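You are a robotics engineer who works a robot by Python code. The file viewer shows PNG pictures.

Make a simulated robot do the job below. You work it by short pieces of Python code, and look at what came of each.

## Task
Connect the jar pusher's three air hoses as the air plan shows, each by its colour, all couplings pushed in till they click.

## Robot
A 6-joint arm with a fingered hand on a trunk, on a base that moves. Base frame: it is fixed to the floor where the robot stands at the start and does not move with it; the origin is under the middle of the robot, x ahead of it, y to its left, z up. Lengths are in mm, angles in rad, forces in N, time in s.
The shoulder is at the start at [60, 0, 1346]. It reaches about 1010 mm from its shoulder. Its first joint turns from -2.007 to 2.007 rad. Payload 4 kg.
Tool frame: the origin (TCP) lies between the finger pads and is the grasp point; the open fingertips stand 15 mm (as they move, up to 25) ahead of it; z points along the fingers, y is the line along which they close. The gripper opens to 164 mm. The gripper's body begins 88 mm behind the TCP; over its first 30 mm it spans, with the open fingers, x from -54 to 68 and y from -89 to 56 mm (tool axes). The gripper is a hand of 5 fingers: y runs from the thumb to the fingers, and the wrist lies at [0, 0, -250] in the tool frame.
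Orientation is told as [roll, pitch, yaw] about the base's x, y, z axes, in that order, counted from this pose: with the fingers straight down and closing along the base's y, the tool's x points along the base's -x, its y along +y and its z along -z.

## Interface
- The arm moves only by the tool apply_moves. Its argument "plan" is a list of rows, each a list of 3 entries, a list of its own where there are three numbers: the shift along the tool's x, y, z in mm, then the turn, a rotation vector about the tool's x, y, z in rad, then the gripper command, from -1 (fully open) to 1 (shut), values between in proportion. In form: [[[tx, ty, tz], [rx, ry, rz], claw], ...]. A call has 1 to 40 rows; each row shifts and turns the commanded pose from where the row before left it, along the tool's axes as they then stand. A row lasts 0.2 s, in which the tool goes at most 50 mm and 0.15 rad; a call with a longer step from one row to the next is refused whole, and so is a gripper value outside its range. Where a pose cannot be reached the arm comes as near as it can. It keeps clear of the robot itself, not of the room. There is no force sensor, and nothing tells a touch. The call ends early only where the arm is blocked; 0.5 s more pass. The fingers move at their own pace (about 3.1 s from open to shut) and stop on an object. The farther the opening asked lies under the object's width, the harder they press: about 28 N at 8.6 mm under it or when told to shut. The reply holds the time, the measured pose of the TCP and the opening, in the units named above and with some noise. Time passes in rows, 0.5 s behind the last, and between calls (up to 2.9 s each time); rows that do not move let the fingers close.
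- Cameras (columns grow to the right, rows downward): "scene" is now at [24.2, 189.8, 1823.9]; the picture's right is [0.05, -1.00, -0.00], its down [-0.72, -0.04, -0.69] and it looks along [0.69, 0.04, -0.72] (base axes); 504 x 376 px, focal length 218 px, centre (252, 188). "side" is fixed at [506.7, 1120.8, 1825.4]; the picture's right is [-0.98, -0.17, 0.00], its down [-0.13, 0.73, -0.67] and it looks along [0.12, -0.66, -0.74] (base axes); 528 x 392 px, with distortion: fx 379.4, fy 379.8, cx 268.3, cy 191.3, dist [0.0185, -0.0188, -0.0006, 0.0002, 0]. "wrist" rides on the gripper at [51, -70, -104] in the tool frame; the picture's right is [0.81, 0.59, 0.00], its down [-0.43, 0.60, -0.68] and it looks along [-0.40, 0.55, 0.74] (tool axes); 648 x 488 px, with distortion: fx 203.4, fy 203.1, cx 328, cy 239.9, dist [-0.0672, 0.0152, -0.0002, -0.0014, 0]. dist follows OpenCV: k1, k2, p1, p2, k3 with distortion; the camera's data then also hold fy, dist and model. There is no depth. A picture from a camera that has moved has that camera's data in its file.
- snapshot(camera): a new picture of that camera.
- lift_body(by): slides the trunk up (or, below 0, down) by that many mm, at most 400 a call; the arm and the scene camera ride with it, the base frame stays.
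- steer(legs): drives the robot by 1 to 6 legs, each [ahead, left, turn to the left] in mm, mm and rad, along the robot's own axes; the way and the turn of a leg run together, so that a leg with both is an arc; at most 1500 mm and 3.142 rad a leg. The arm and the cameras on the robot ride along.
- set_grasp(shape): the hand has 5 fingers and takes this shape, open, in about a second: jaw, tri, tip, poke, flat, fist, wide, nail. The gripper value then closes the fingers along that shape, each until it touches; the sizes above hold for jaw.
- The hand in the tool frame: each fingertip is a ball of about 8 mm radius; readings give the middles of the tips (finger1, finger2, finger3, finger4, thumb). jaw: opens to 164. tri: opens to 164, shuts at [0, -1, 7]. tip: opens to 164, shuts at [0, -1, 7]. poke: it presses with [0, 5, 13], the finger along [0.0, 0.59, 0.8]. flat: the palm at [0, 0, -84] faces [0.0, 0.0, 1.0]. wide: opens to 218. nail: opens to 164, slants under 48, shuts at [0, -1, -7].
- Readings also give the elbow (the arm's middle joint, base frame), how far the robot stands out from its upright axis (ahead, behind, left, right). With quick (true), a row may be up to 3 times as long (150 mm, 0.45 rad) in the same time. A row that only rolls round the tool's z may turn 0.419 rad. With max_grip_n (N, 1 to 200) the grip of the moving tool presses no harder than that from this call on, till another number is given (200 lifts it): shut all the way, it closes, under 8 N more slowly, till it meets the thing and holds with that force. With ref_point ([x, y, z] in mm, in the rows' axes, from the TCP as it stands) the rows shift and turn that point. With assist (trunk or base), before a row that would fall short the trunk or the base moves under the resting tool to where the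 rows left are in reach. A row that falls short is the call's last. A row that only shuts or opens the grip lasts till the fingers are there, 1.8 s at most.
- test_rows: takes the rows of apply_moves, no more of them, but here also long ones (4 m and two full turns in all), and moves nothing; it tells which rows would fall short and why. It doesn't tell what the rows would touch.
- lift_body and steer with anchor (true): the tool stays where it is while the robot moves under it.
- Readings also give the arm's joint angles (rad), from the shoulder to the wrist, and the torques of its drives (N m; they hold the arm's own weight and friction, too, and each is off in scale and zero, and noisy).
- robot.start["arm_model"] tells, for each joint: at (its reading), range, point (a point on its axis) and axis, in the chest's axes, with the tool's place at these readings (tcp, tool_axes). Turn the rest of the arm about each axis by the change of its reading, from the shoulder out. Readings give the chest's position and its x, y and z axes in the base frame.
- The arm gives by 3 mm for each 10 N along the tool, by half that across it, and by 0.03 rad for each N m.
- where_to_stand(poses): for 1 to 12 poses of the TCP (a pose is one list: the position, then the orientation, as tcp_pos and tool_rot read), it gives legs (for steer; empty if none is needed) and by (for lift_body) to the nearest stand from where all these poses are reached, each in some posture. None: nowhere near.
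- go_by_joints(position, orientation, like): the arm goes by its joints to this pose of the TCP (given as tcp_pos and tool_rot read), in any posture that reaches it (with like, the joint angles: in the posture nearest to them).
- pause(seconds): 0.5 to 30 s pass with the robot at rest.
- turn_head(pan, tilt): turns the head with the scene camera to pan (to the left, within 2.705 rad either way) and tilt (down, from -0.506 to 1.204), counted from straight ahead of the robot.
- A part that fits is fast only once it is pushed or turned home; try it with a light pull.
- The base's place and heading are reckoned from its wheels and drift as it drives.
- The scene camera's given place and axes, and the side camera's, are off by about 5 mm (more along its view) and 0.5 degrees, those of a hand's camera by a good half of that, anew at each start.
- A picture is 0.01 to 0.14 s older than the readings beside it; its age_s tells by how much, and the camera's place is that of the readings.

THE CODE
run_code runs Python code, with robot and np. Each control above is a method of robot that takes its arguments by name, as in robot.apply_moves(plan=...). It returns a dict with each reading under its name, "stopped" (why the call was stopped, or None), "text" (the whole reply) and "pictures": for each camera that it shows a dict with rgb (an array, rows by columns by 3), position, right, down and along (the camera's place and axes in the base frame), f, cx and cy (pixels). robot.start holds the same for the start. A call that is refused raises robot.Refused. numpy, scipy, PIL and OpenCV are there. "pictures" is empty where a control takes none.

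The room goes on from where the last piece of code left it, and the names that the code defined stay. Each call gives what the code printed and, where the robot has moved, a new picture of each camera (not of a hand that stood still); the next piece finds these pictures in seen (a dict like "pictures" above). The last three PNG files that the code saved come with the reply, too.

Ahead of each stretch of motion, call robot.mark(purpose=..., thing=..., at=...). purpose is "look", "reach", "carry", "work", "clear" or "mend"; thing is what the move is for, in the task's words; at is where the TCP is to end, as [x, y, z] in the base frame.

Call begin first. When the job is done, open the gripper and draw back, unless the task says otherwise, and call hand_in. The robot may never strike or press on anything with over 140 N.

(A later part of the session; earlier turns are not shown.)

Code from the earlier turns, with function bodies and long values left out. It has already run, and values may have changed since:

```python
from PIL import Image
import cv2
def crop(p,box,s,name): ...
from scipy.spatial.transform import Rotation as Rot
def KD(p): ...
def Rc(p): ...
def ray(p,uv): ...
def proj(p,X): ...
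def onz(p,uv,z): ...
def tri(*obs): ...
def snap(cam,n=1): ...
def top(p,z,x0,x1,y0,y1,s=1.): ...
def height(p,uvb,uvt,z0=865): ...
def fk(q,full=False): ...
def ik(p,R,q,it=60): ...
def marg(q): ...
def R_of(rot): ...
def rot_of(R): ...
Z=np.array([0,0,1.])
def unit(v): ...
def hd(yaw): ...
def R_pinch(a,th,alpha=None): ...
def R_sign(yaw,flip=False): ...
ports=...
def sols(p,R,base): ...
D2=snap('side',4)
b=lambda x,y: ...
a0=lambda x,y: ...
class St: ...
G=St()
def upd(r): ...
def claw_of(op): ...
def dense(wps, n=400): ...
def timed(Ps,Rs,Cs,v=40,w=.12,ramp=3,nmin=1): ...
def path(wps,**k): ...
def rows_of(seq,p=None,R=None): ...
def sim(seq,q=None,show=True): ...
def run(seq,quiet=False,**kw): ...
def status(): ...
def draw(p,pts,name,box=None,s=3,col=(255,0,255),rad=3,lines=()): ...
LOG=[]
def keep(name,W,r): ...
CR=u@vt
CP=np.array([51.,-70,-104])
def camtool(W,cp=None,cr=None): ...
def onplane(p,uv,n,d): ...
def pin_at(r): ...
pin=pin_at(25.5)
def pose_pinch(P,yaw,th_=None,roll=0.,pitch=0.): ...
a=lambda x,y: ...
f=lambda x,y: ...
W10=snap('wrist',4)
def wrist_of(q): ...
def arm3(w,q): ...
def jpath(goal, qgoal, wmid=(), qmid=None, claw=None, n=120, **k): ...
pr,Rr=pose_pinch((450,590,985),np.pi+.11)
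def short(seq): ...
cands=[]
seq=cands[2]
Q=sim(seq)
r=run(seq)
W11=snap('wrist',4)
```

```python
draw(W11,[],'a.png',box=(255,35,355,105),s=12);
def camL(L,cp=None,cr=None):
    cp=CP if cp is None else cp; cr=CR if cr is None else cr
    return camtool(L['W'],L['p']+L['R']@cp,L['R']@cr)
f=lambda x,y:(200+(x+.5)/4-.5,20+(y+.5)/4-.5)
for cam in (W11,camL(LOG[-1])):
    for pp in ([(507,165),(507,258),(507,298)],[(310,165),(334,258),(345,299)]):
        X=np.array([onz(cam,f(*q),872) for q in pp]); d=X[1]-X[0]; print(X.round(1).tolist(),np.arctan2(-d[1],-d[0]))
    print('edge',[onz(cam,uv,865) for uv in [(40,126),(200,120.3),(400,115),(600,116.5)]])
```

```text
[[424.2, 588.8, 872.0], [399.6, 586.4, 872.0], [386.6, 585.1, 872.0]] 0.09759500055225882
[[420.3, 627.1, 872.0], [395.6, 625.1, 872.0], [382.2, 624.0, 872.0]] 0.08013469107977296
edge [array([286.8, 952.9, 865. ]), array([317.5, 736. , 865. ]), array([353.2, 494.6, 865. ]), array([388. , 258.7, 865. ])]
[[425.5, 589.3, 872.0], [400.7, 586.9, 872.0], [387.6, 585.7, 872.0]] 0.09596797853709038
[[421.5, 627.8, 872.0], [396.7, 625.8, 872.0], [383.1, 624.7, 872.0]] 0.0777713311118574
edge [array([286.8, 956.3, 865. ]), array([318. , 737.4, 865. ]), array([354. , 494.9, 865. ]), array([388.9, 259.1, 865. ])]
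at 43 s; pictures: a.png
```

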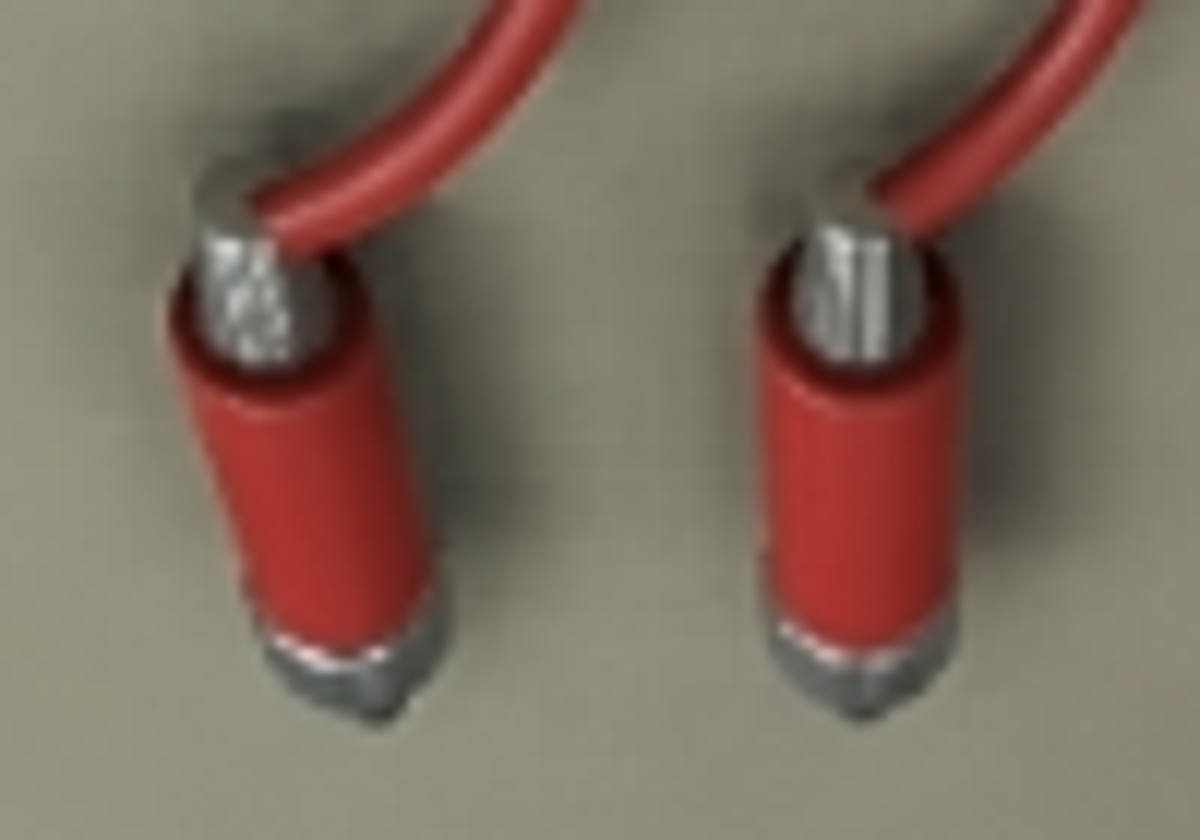

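```python
CP0,CR0=CP.copy(),CR.copy()
CP=CP0+1.9*CR0[:,0]; CR=CR0@Rot.from_rotvec([0,.0105,0]).as_matrix()
print(proj(camtool(W11),G.tips))
cam=camL(LOG[-1])
X=np.array([onz(cam,f(*q),872) for q in [(507,165),(507,258)]]); d=X[1]-X[0]; yaw=np.arctan2(d[1],d[0]); print(X,yaw)
Pg=X[0]+4*unit(d)
def r_claw(r): return claw_of(2*(r-8))
p,R=pose_pinch(Pg+32*Z,yaw)
r=run(path([(p,R,r_claw(33))],v=25,ramp=2)); W12=snap('wrist',4); keep('w12',W12,r); print(G.R.T@(W12['position']-G.p))
draw(camL(LOG[-1]),list(G.p+G.tips@G.R.T)+list(X),'a.png',box=(250,80,400,290),s=5);
D12=snap('side',6)
draw(D12,[],'b.png',box=(255,225,365,320),s=10);
```

```text
[[367.6 177.9]
 [378.4 238.9]
 [323.9 264.8]
 [269.5 237.6]
 [279.5 176.1]]
[[425.9 585.9 872. ]
 [401.1 583.2 872. ]] -3.03512560757281
t 45.1 p [415.8 584.4 924.6] err [ 2.5 -0.1  0.6] rot err mrad [-0.4 -1.3  1.8] open 48.9
 tips [[26.0, -8.8, 4.0], [15.6, 21.0, 3.9], [-14.9, 21.1, 3.7], [-24.5, -7.9, 4.4], [0.4, -28.7, 4.8]]
 q [-1.018, 1.122, 0.0, 1.669, -2.414, -1.075, -0.321] tau [0.67, -25.03, 0.88, -2.62, 0.3, -0.99, -0.16]
[  49.3  -70.7 -102.4]
at 45 s; pictures: scene, wrist, side, a.png, b.png
```

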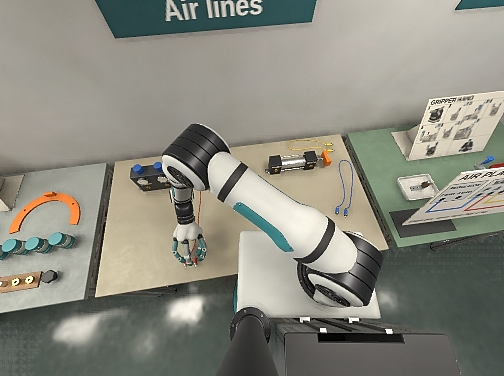

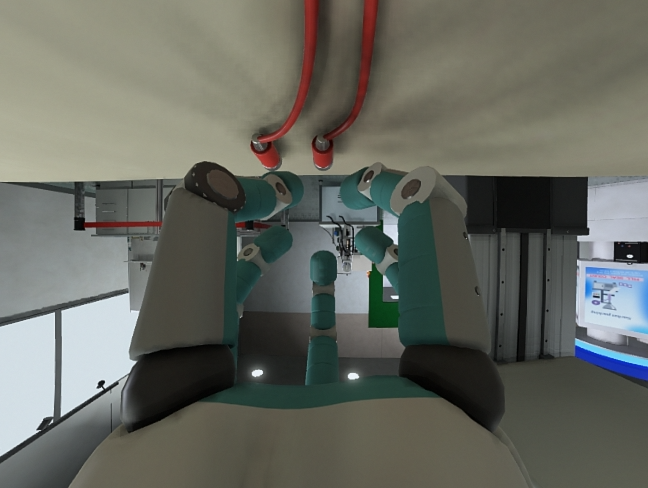

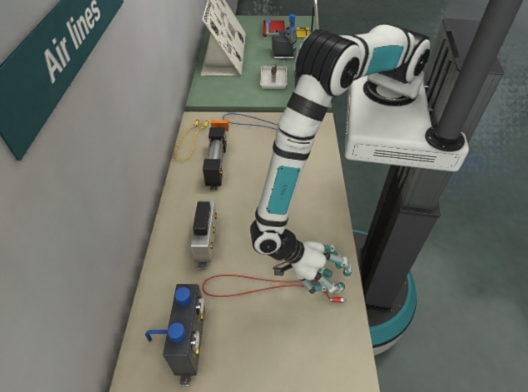

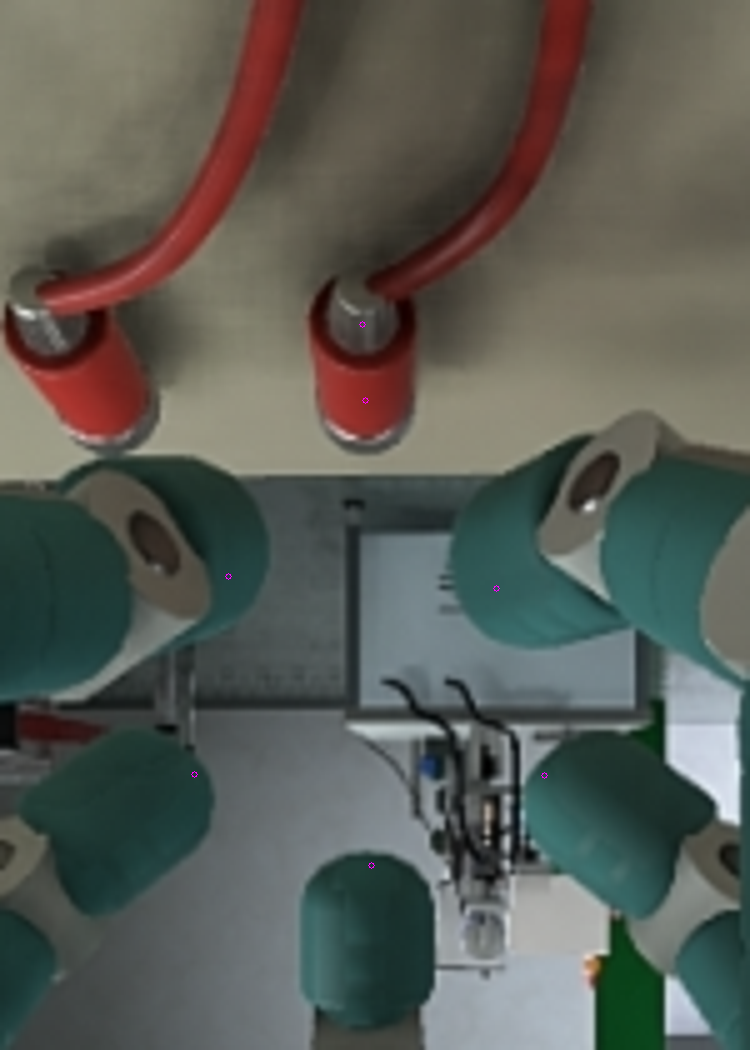

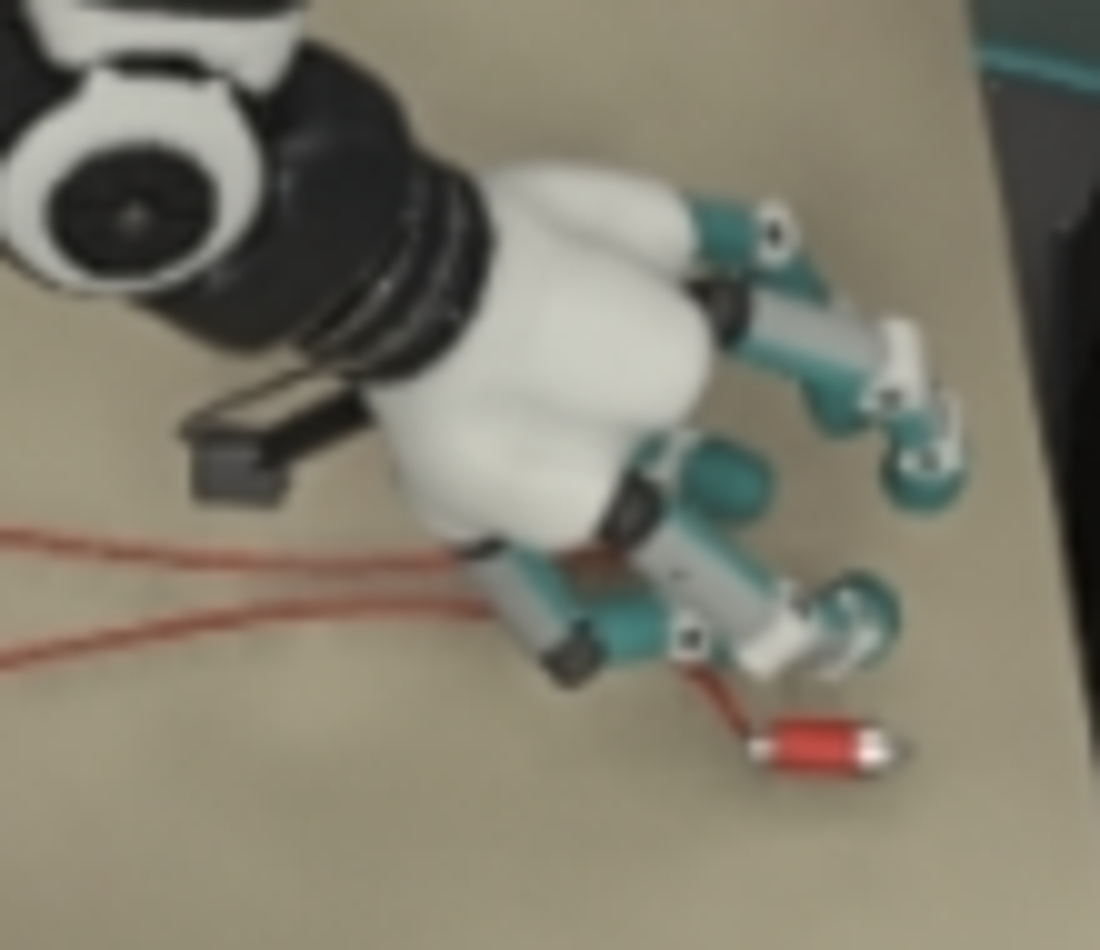

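```python
import re,json
from scipy.optimize import least_squares
def tips_now():
    t=robot.test_rows(plan=[[[0,0,0],[0,0,0],float(G.claw)]])['text']
    X=np.array(json.loads(t.split('(base frame): ')[1].split('\n')[0])); return (X-G.pc)@G.Rc
print(tips_now())
def colmap(rgb,col):
    x=rgb.astype(float)+6; R,Gc,B=x[...,0],x[...,1],x[...,2]; s=R+Gc+B
    if col=='red': return (R-Gc)/s
    if col=='blue': return (B-R)/s
    if col=='yellow': return (np.minimum(R,Gc*1.15)-B)/s
def frame(a):
    a=unit(a); l=unit(np.cross(Z,a)); return a,l,np.cross(a,l)
def circ(c,a,rad,n=48):
    a,l,u=frame(a); t=np.linspace(0,2*np.pi,n+1); return c+rad*(np.outer(np.cos(t),l)+np.outer(np.sin(t),u))
DIM=dict(R=7.,L=23.,barb=8.,rb=3.3,collar=6.,nip=10.,rn=3.)
def cpl_lines(c,a):
    a=unit(a); d=DIM
    return [circ(c,a,d['R']),circ(c+a*d['L'],a,d['R']),circ(c-a*d['barb'],a,d['rb']),circ(c+a*(d['L']+d['collar']),a,d['R']),circ(c+a*(d['L']+d['collar']+d['nip']),a,d['rn']*.7)]
L1,L2=LOG[-2],LOG[-1]
c=X[0]; a=hd(yaw)
im1=draw(camL(L1),[],None,box=(305,38,350,103),s=14,lines=cpl_lines(c,a),col=(0,255,255))
im2=draw(camL(L2),[],None,box=(300,120,345,185),s=14,lines=cpl_lines(c,a),col=(0,255,255))
Image.fromarray(np.hstack([im1,im2])).save('a.png')
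```

```text
[[ 25.9  -8.5   2.4]
 [ 15.7  20.8   2.5]
 [-14.2  20.5   2.4]
 [-23.7  -8.8   3. ]
 [  0.2 -29.5   3.3]]
at 45 s; pictures: scene, wrist, side, a.png
```

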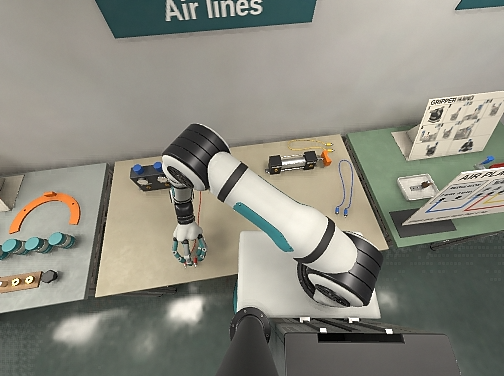

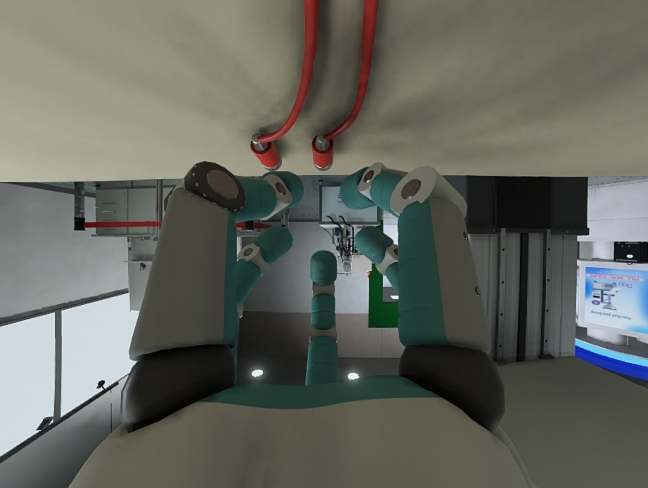

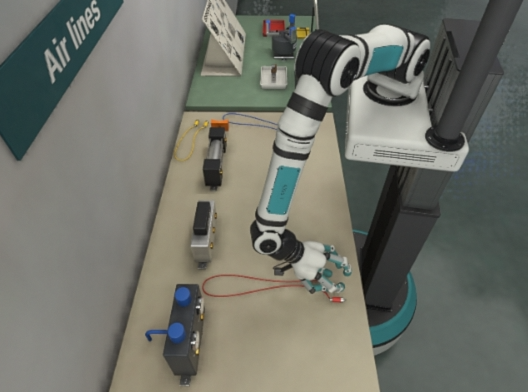

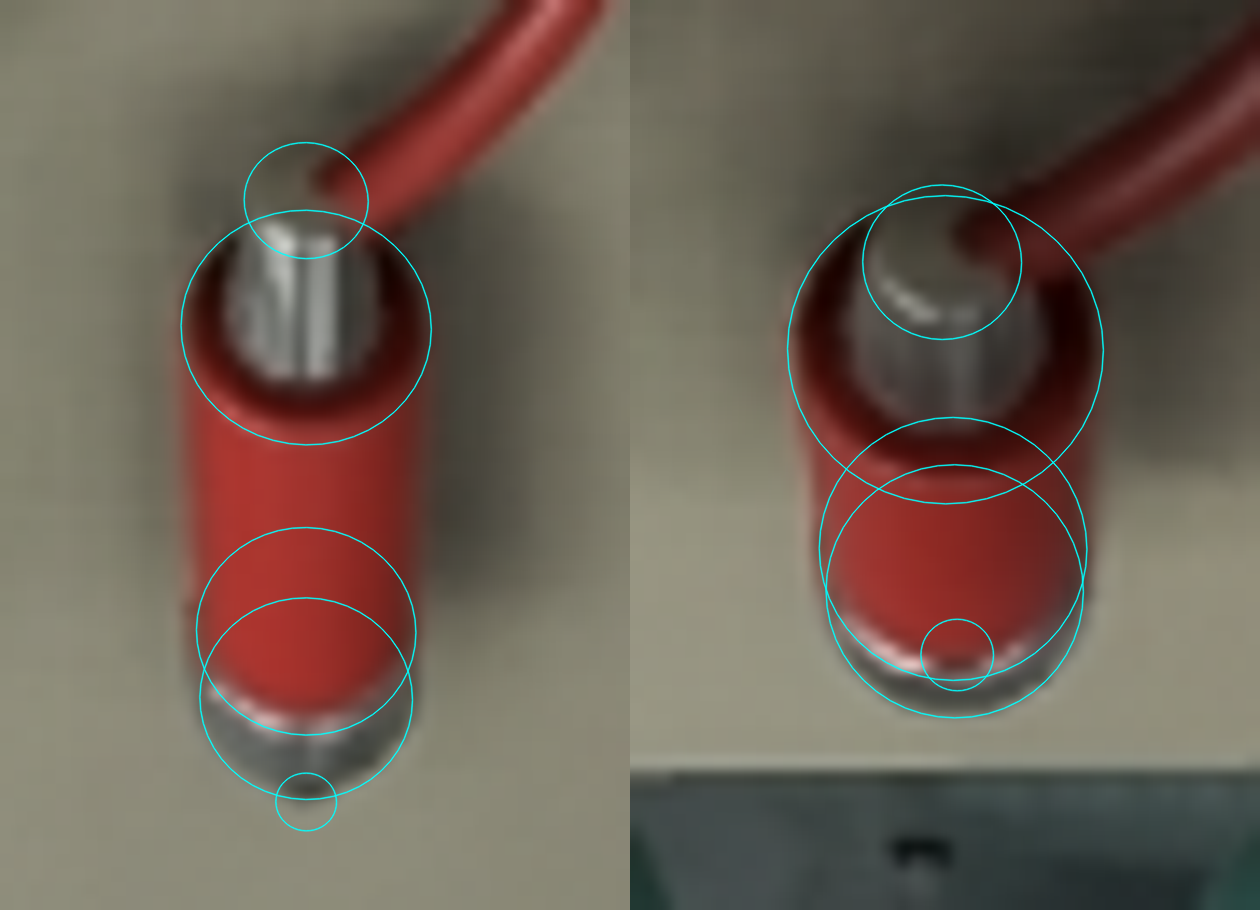

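```python
g=lambda x,y,x0,y0,s:(x0+(x+.5)/s-.5,y0+(y+.5)/s-.5)
c,res=tri((camL(L1),g(304,308,305,38,14)),(camL(L2),g(314,333,300,120,14))); print(c,res)
c2,res=tri((L1['W'],g(304,308,305,38,14)),(L2['W'],g(314,333,300,120,14))); print('given',c2,res)
print(tri((camL(L1),g(304,615,305,38,14)),(camL(L2),g(323,533,300,120,14))))
print('pinch now',G.p+G.R@pin)
```

```text
[426.8 586.  871.7] [0. 0.]
given [422.8 589.8 869.6] [1. 1.]
(array([403.6, 583.5, 871.4]), array([0.1, 0.1]))
pinch now [424.4 585.3 904.6]
at 45 s; pictures: none, as the robot has not moved
```

```python
f1=lambda x,y:g(x,y,255,35,12); f2=lambda x,y:g(x,y,250,80,5)
c1,res=tri((camL(L1),f1(271,305)),(camL(L2),f2(57,322))); print(c1,res)
az=np.radians([-18,54,126,198,270])
def tipsr(r,z=7): return np.c_[r*np.cos(az),r*np.sin(az),np.full(5,z)]
a1=hd(np.pi+.09)
T=G.p+tipsr(32.5)@G.R.T
draw(D12,[],'b.png',box=(305,255,360,312),s=18,col=(0,255,255),lines=cpl_lines(c1,a1)+[circ(t,D12['along']+[0,0,.001],8) for t in T]);
```

```text
[421.5 624.  871.4] [0.3 0.3]
at 45 s; pictures: b.png
```

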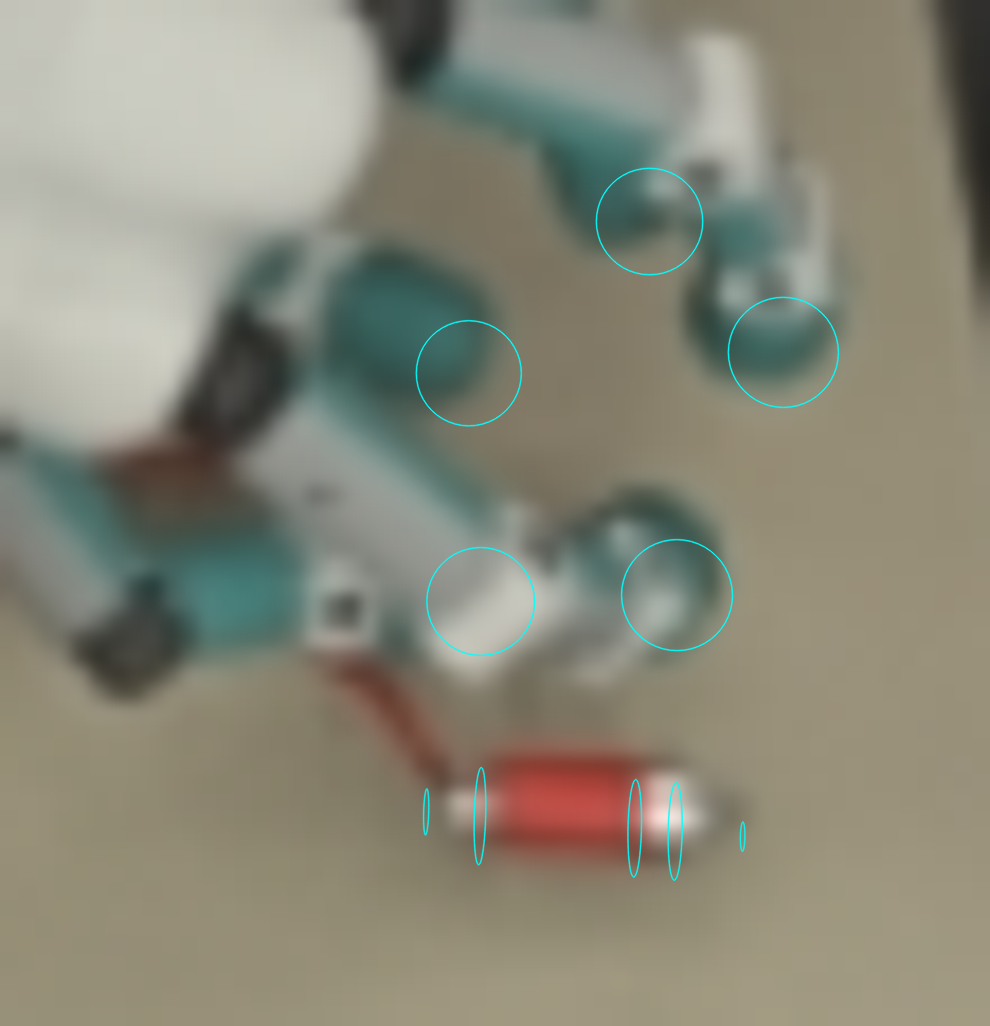

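```python
use=[L for L in LOG if L['name'] in('w2','w3','w4','w6','w8','w9','w10')]
feat=dict(tanBR=(1086,-131,865),tanFR=(467,-227,865),grBL=(1093,-171,865),grFL=(473,-268,865),b1=(635,-37,872),b2=(627,-75,872),y1=(970,-54,872),y2=(1010,-56,872),BACK=(850,64,913),PUSH=(823,232,913),B=(795,421,913),A=(786,476,913),P=(777,531,913),cardFL=(916,-453,866))
tiles=[];keysl=[]
for L in use:
    cam=camL(L)
    for k,Xf in feat.items():
        if (np.array(Xf)-cam['position'])@cam['along']<100: continue
        cc=(np.array(Xf)-cam['position'])@Rc(cam)
        if np.hypot(*cc[:2])/cc[2]>1.6: continue
        uv=proj(cam,Xf)
        if not(12<uv[0]<636 and 12<uv[1]<370): continue
        x0,y0=int(uv[0])-10,int(uv[1])-10
        pt=L['W']['rgb'][y0:y0+21,x0:x0+21]
        t=np.array(Image.fromarray(pt).resize((126,126),Image.BICUBIC))
        cv2.drawMarker(t,tuple(int(v) for v in ((uv-[x0,y0]+.5)*6)),(255,0,255),0,8)
        cv2.putText(t,f"{len(tiles)} {L['name']} {k}",(1,10),0,.36,(255,255,0))
        tiles.append(t);keysl.append((L,k,x0,y0))
n=len(tiles);cols=10
tiles+= [np.zeros_like(tiles[0])]*((-n)%cols)
Image.fromarray(np.vstack([np.hstack(tiles[i:i+cols]) for i in range(0,len(tiles),cols)])).save('a.png')
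```

```text
at 45 s; pictures: a.png
```

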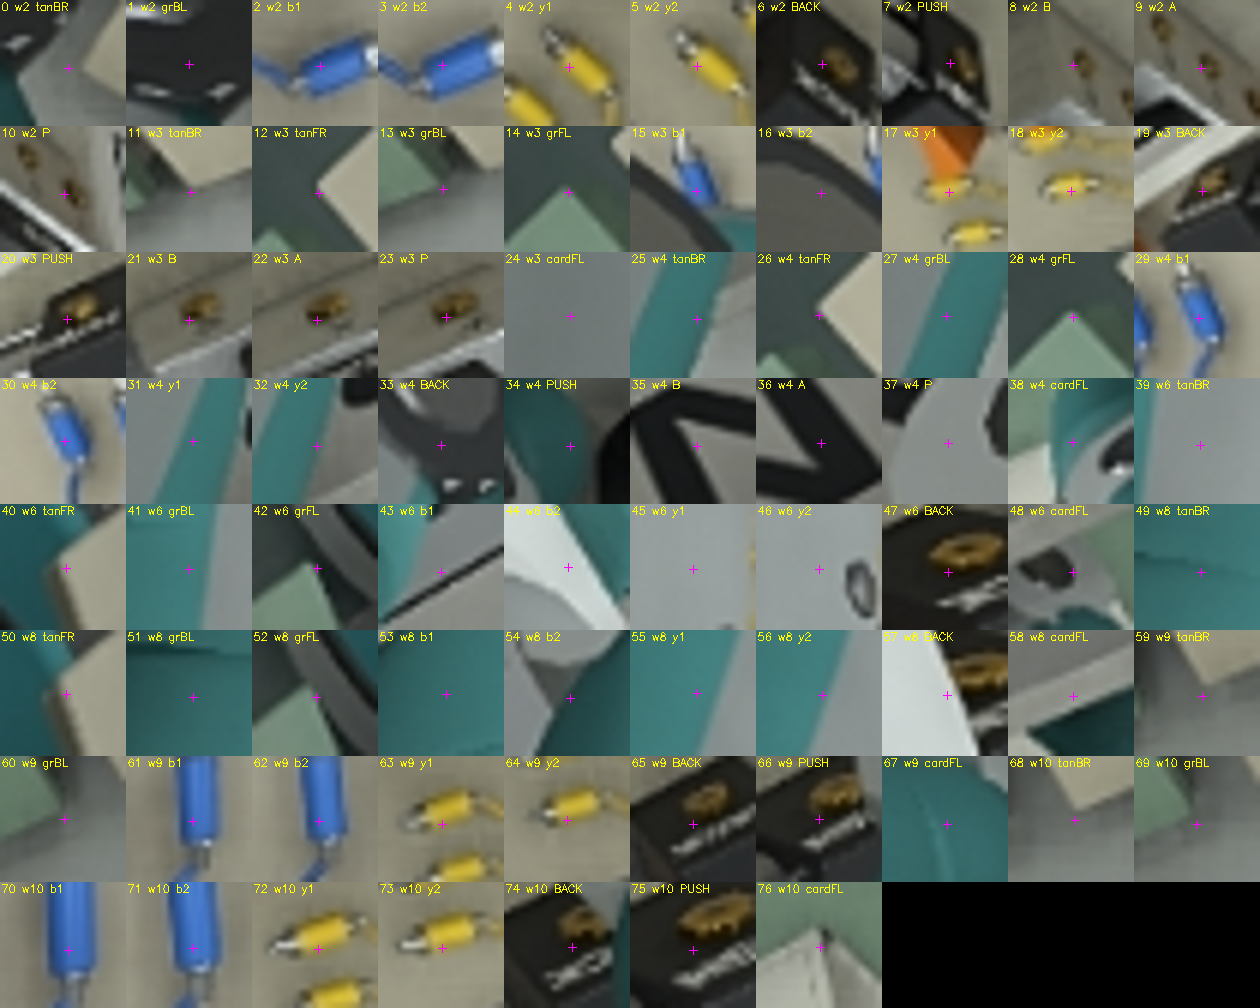

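```python
from scipy import ndimage as ndi
man={0:(82,68),11:(198,189),12:(316,186),13:(440,183),14:(567,186),26:(819,309),28:(1072,311),40:(55,557),42:(308,562),50:(54,683),52:(308,685),59:(1205,686),60:(60,808),68:(1078,812),69:(1190,813)}
OBS=[]
for i,(x,y) in man.items():
    L,k,x0,y0=keysl[i]; OBS.append((L,k,np.array([x0+(x%126+.5)/6-.5,y0+(y%126+.5)/6-.5]),.5))
def blob(rgb,uv,col,thr,win=16,fill=True):
    x0,y0=max(int(uv[0])-win,0),max(int(uv[1])-win,0); pt=rgb[y0:y0+2*win+1,x0:x0+2*win+1]
    pt=np.array(Image.fromarray(pt).resize((pt.shape[1]*4,pt.shape[0]*4),Image.BICUBIC))
    m=colmap(pt,col if col!='brass' else 'blue'); m=-m if col=='brass' else m
    mk=m>thr
    if col in('blue','yellow','red'): mk=ndi.binary_opening(mk,np.hypot(*np.mgrid[-6:7,-6:7])<=6.2)
    lab,n=ndi.label(mk)
    if n==0: return None
    best=None
    for j in range(1,n+1):
        yy,xx=np.nonzero(lab==j)
        if len(xx)<60: continue
        hull=np.zeros(mk.shape,np.uint8); cv2.fillConvexPoly(hull,cv2.convexHull(np.c_[xx,yy].astype(np.int32)),1); yy,xx=np.nonzero(hull)
        cc=np.array([x0+(xx.mean()+.5)/4-.5,y0+(yy.mean()+.5)/4-.5]); d=np.linalg.norm(cc-uv)
        if best is None or d<best[0]: best=(d,cc)
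    return None if best is None else best[1]
for i in [2,3,4,5,18,29,30,61,62,63,64,70,71,72,73,6,7,8,9,10,19,20,21,22,23,47,65,66,75]:
    L,k,x0,y0=keysl[i]; col={'b':'blue','y':'yellow'}.get(k[0],'brass')
    uv=blob(L['W']['rgb'],np.array([x0+10.5,y0+10.]),col,{'blue':.17,'yellow':.2,'brass':.17}[col],win=20)
    if uv is not None: OBS.append((L,k,uv,.5 if col!='brass' else .8))
    else: print('none',i)
OBS+=[(L1,'r2',np.array(g(304,308,305,38,14)),.3),(L2,'r2',np.array(g(314,333,300,120,14)),.3),(L1,'r1',np.array(f1(271,305)),.5),(L2,'r1',np.array(f2(57,322)),.5)]
feat['r2']=c;feat['r1']=c1
def BA(OBS,feat,prior=(np.zeros(3),np.array([3,3,5.])),sp=.7,sr=.0015,verbose=True,extra=None):
    names=sorted({o[1] for o in OBS}); Ls=[]
    for o in OBS:
        if not any(o[0] is l for l in Ls): Ls.append(o[0])
    li=[[o[0] is l for l in Ls].index(True) for o in OBS]; ni=[names.index(o[1]) for o in OBS]
    x0=np.r_[np.zeros(6),np.array([feat[n] for n in names],float).ravel(),np.zeros(6*len(Ls))]
    def un(x): return CP0+CR0@x[:3],CR0@Rot.from_rotvec(x[3:6]/1000).as_matrix(),x[6:6+3*len(names)].reshape(-1,3),x[6+3*len(names):].reshape(-1,6)
    def res(x):
        cp,cr,Xs,dl=un(x); cams=[]
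        for L,d in zip(Ls,dl):
            R=Rot.from_rotvec(d[3:]/1000).as_matrix()@L['R']; cams.append(camtool(L['W'],L['p']+d[:3]+R@cp,R@cr))
        out=[(proj(cams[a],Xs[b])-o[2])/o[3] for o,a,b in zip(OBS,li,ni)]
        return np.r_[np.ravel(out),(x[:3]-prior[0])/prior[1],x[3:6]/10,(dl[:,:3]/sp).ravel(),(dl[:,3:]/(sr*1000)).ravel(),extra(cp,cr) if extra else []]
    s=least_squares(res,x0,loss='soft_l1'); cp,cr,Xs,dl=un(s.x)
    cov=np.linalg.inv(s.jac.T@s.jac)
    if verbose:
        print('mount shift',s.x[:3],'rot mrad',s.x[3:6],'sd',np.sqrt(np.diag(cov))[:6],'rms',np.sqrt(np.mean(s.fun[:2*len(OBS)]**2)))
        for n,Xq in zip(names,Xs): print(' ',n,Xq,end=';')
        print(); print([(o[0]['name'],o[1],rr.round(1).tolist()) for o,rr in zip(OBS,s.fun[:2*len(OBS)].reshape(-1,2)) if np.abs(rr).max()>1.8])
    return cp,cr,dict(zip(names,Xs))
cpb,crb,Xb=BA(OBS,feat)
```

```text
mount shift [ 0.6 -4.7  3.9] rot mrad [-0.6 11.   4.1] sd [1.8 3.7 3.6 4.6 2.6 2.5] rms 0.45809453608023054
  A [765.4 471.6 948.8];  B [759.3 417.9 983.7];  BACK [846.   70.1 907.6];  P [773.6 535.2 905.9];  PUSH [820.4 239.2 905. ];  b1 [630.5 -33.7 865.7];  b2 [621.8 -71.3 865.2];  grBL [1086.3 -172.7  857. ];  grFL [ 467.5 -268.7  854.8];  r1 [416.7 624.5 866.2];  r2 [421.6 586.4 866.5];  tanBR [1084.1 -128.5  855.1];  tanFR [ 461.1 -228.   854.8];  y1 [964.2 -49.7 864.9];  y2 [1000.7  -51.2  868.4];
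[('w2', 'B', [-2.5, 1.3])]
at 45 s; pictures: none, as the robot has not moved
```

```python
OBS=[o for o in OBS if o[1] not in('A','B')]
CP,CR,Xb=BA(OBS,feat,prior=(np.array([1.9,-3.2,6]),np.array([.5,1.2,1.5])))
c=Xb['r2']; a=hd(yaw); Pg=c+4*a; print(Pg,'now',G.p+G.R@pin)
def goto_pinch(P,yaw,claw,comp=True,**k):
    p,R=pose_pinch(P,yaw,**{q:k.pop(q) for q in ('roll','pitch','th_') if q in k})
    if comp: p=p-(G.p-G.pc)
    return path([(p,R,claw)],**k)
p,R=pose_pinch(Pg+10*Z,yaw); print(p)
```

```text
mount shift [ 1.9 -3.6  6.1] rot mrad [ 3.7 10.4  2.3] sd [0.5 1.2 1.4 2.9 1.9 1.9] rms 0.2972502973850857
  BACK [845.9  70.8 905.2];  P [773.8 536.2 901.9];  PUSH [820.2 239.9 903. ];  b1 [630.3 -33.3 864.1];  b2 [621.6 -70.9 863.6];  grBL [1086.4 -172.   853.9];  grFL [ 467.6 -268.3  854.1];  r1 [415.7 623.1 867.1];  r2 [420.6 585.2 867.4];  tanBR [1084.1 -127.6  852.4];  tanFR [ 461.1 -227.6  854.1];  y1 [963.3 -49.1 863.7];  y2 [1000.6  -50.4  866. ];
[]
[416.6 584.7 867.4] now [424.4 585.3 904.6]
[408.1 583.8 897.4]
at 45 s; pictures: none, as the robot has not moved
```

```python
r=run(goto_pinch(Pg+8.5*Z,yaw,G.claw,v=10,ramp=1)); W13=snap('wrist',4); keep('w13',W13,r); print('pinch',G.p+G.R@pin)
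T=G.p+tipsr(32.5)@G.R.T; cam=camL(LOG[-1])
draw(cam,[],'a.png',box=(260,140,390,290),s=7,col=(0,255,255),lines=cpl_lines(c,a)+[circ(t,t-cam['position'],8) for t in T]);
D13=snap('side',6)
draw(D13,[],'b.png',box=(255,235,365,320),s=10);
```

```text
t 46.3 p [407.5 584.1 895.1] err [ 1.9  0.2 -0.2] rot err mrad [-0.4 -1.3  1.8] open 48.6
 tips [[30.5, -9.8, 6.8], [19.5, 26.0, 6.9], [-18.8, 26.1, 7.1], [-29.9, -10.3, 6.9], [0.3, -33.4, 7.1]]
 q [-1.03, 1.19, 0.0, 1.632, -2.393, -1.051, -0.34] tau [0.05, -24.47, 1.12, -2.57, 0.33, -1.09, -0.25]
pinch [416.1 585.  875.1]
at 47 s; pictures: scene, wrist, side, a.png, b.png
```

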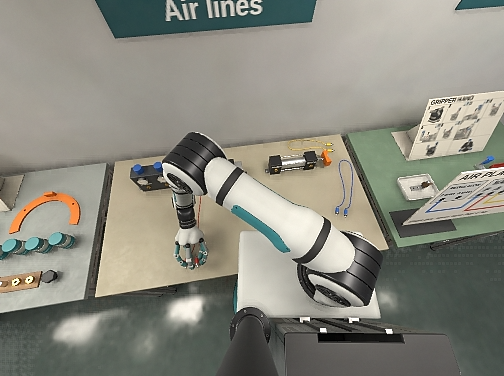

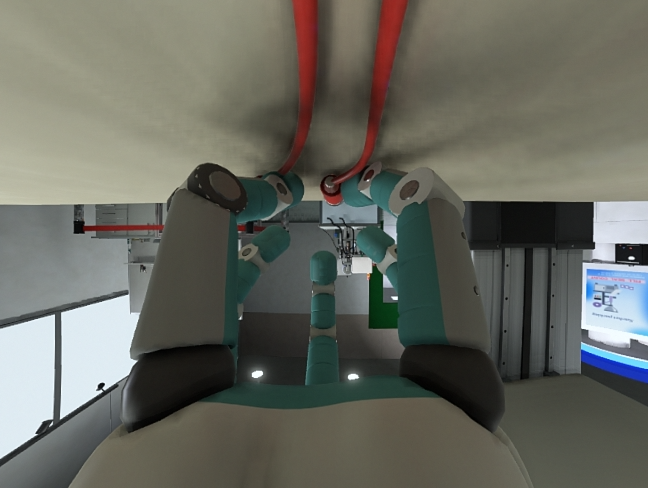

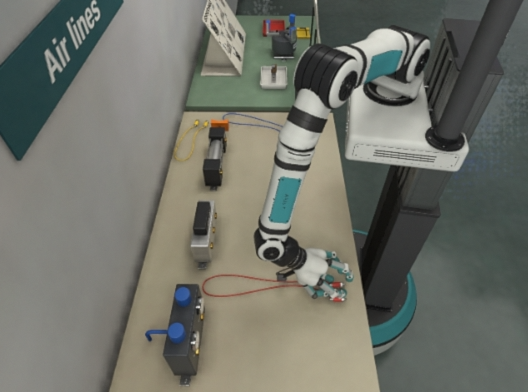

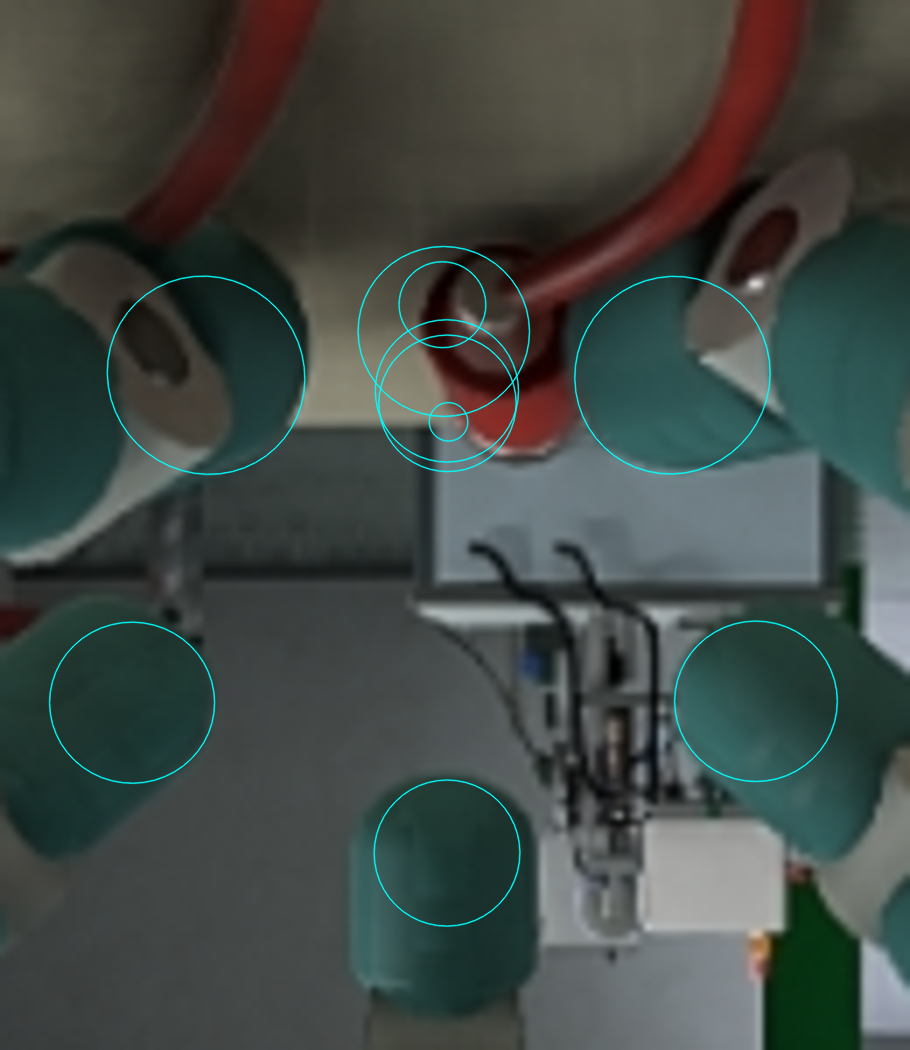

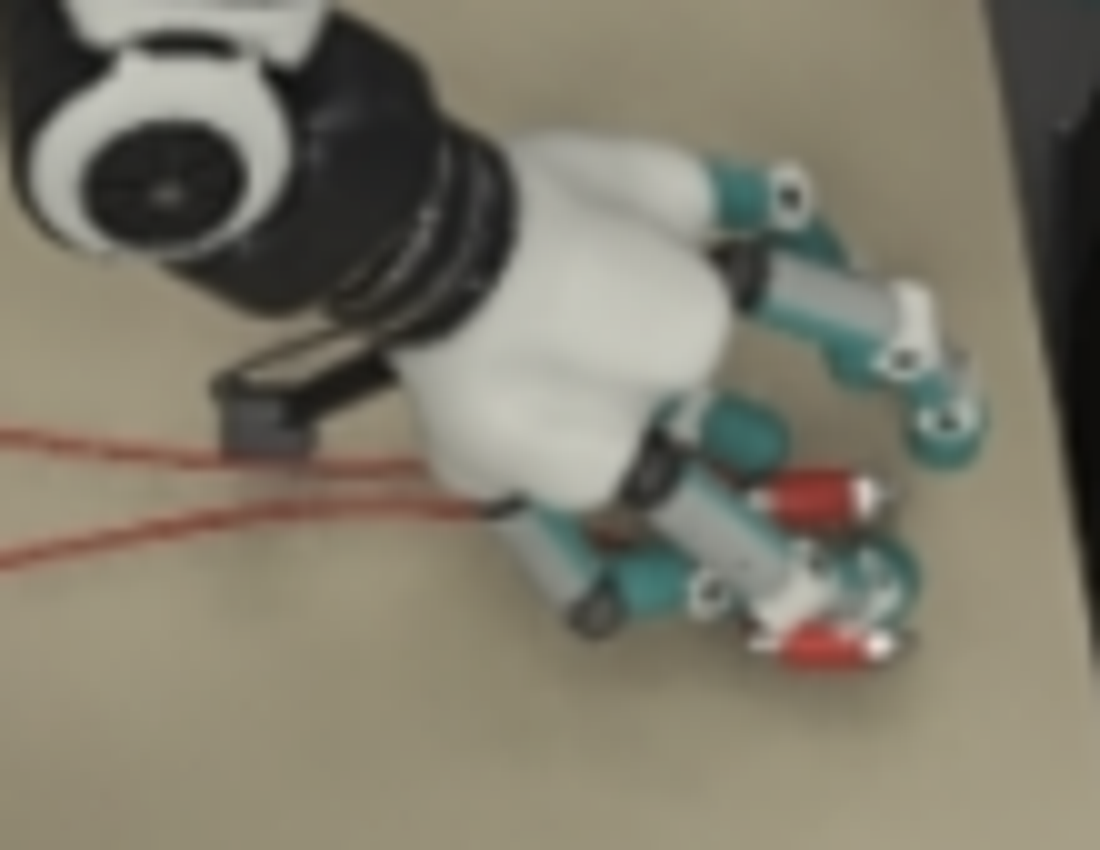

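```python
box=(305,268,355,312)
ims=[draw(d,[],None,box=box,s=12) for d in (D2,D13)]
for im in ims:
    im[:,::60]=(0,255,255); im[::60,:]=(0,255,255)
Image.fromarray(np.hstack(ims)).save('a.png')
for d in (D2,D12,D13): print(blob(d['rgb'],(336,286),'red',.22,win=8),blob(d['rgb'],(336,299.5),'red',.22,win=8))
def gam(p,gm=.6):
    q=dict(p); q['rgb']=(255*(p['rgb']/255.)**gm).astype(np.uint8); return q
draw(gam(W13),[],'b.png',box=(240,130,410,230),s=8);
```

```text
[335.2 286.2] [336.1 299. ]
None [336.1 299.1]
[335.9 284.2] [336.1 299.3]
at 47 s; pictures: a.png, b.png
```

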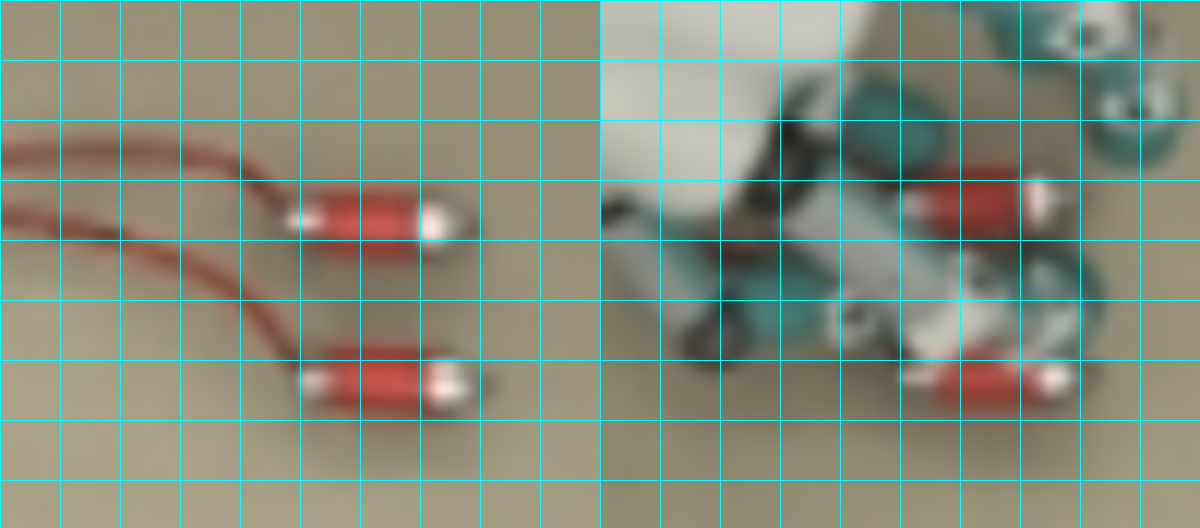

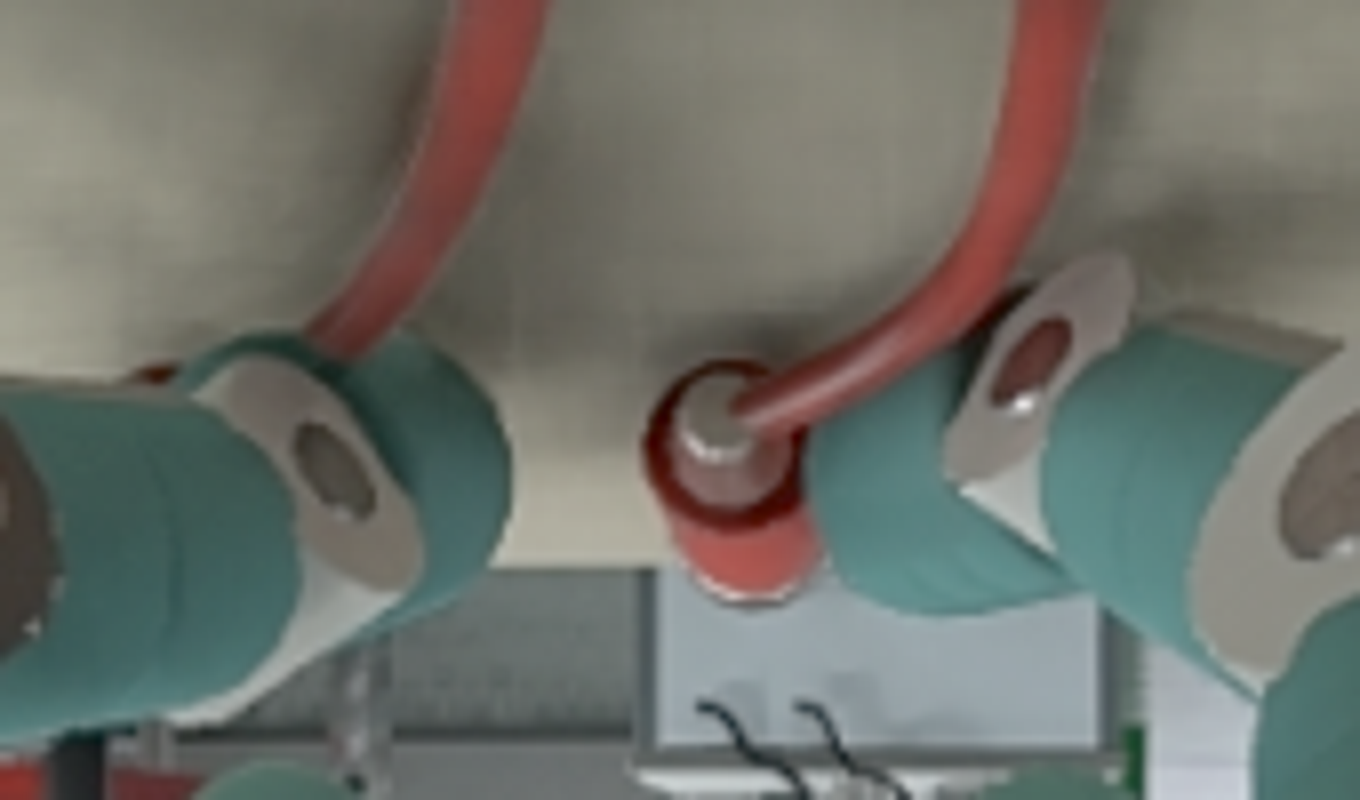

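```python
right=G.R@CR[:,0]; right=unit([right[0],right[1],0]); print(right)
p0=G.pc.copy(); dlt=3.5*right-5.5*Z+1.0*a
seq=[(p0+dlt*.4,G.Rc,r_claw(28)),(p0+dlt*.8,G.Rc,1),(p0+dlt,G.Rc,1),(p0+dlt,G.Rc,1)]
r=run(seq,max_grip_n=6); W14=snap('wrist',4); keep('w14',W14,r); print('pinch',G.p+G.R@pin)
draw(gam(W14),[],'a.png',box=(240,130,410,270),s=8);
D14=snap('side',6)
draw(D14,[],'b.png',box=(295,255,360,312),s=14);
```

```text
[ 0.1 -1.   0. ]
t 48.6 p [406.6 579.  889.4] err [ 1.6 -1.4 -0.4] rot err mrad [ 0.5 -2.8  0.9] open 18.9
 tips [[20.4, -4.4, 7.2], [9.7, 13.5, 7.0], [-9.4, 13.3, 7.1], [-14.8, -5.0, 6.7], [0.1, -19.5, 6.9]]
 q [-1.028, 1.201, 0.0, 1.635, -2.388, -1.04, -0.353] tau [0.36, -25.12, 1.03, -2.19, 0.26, -1.16, -0.16]
pinch [415.2 579.9 869.4]
at 49 s; pictures: scene, wrist, side, a.png, b.png
```

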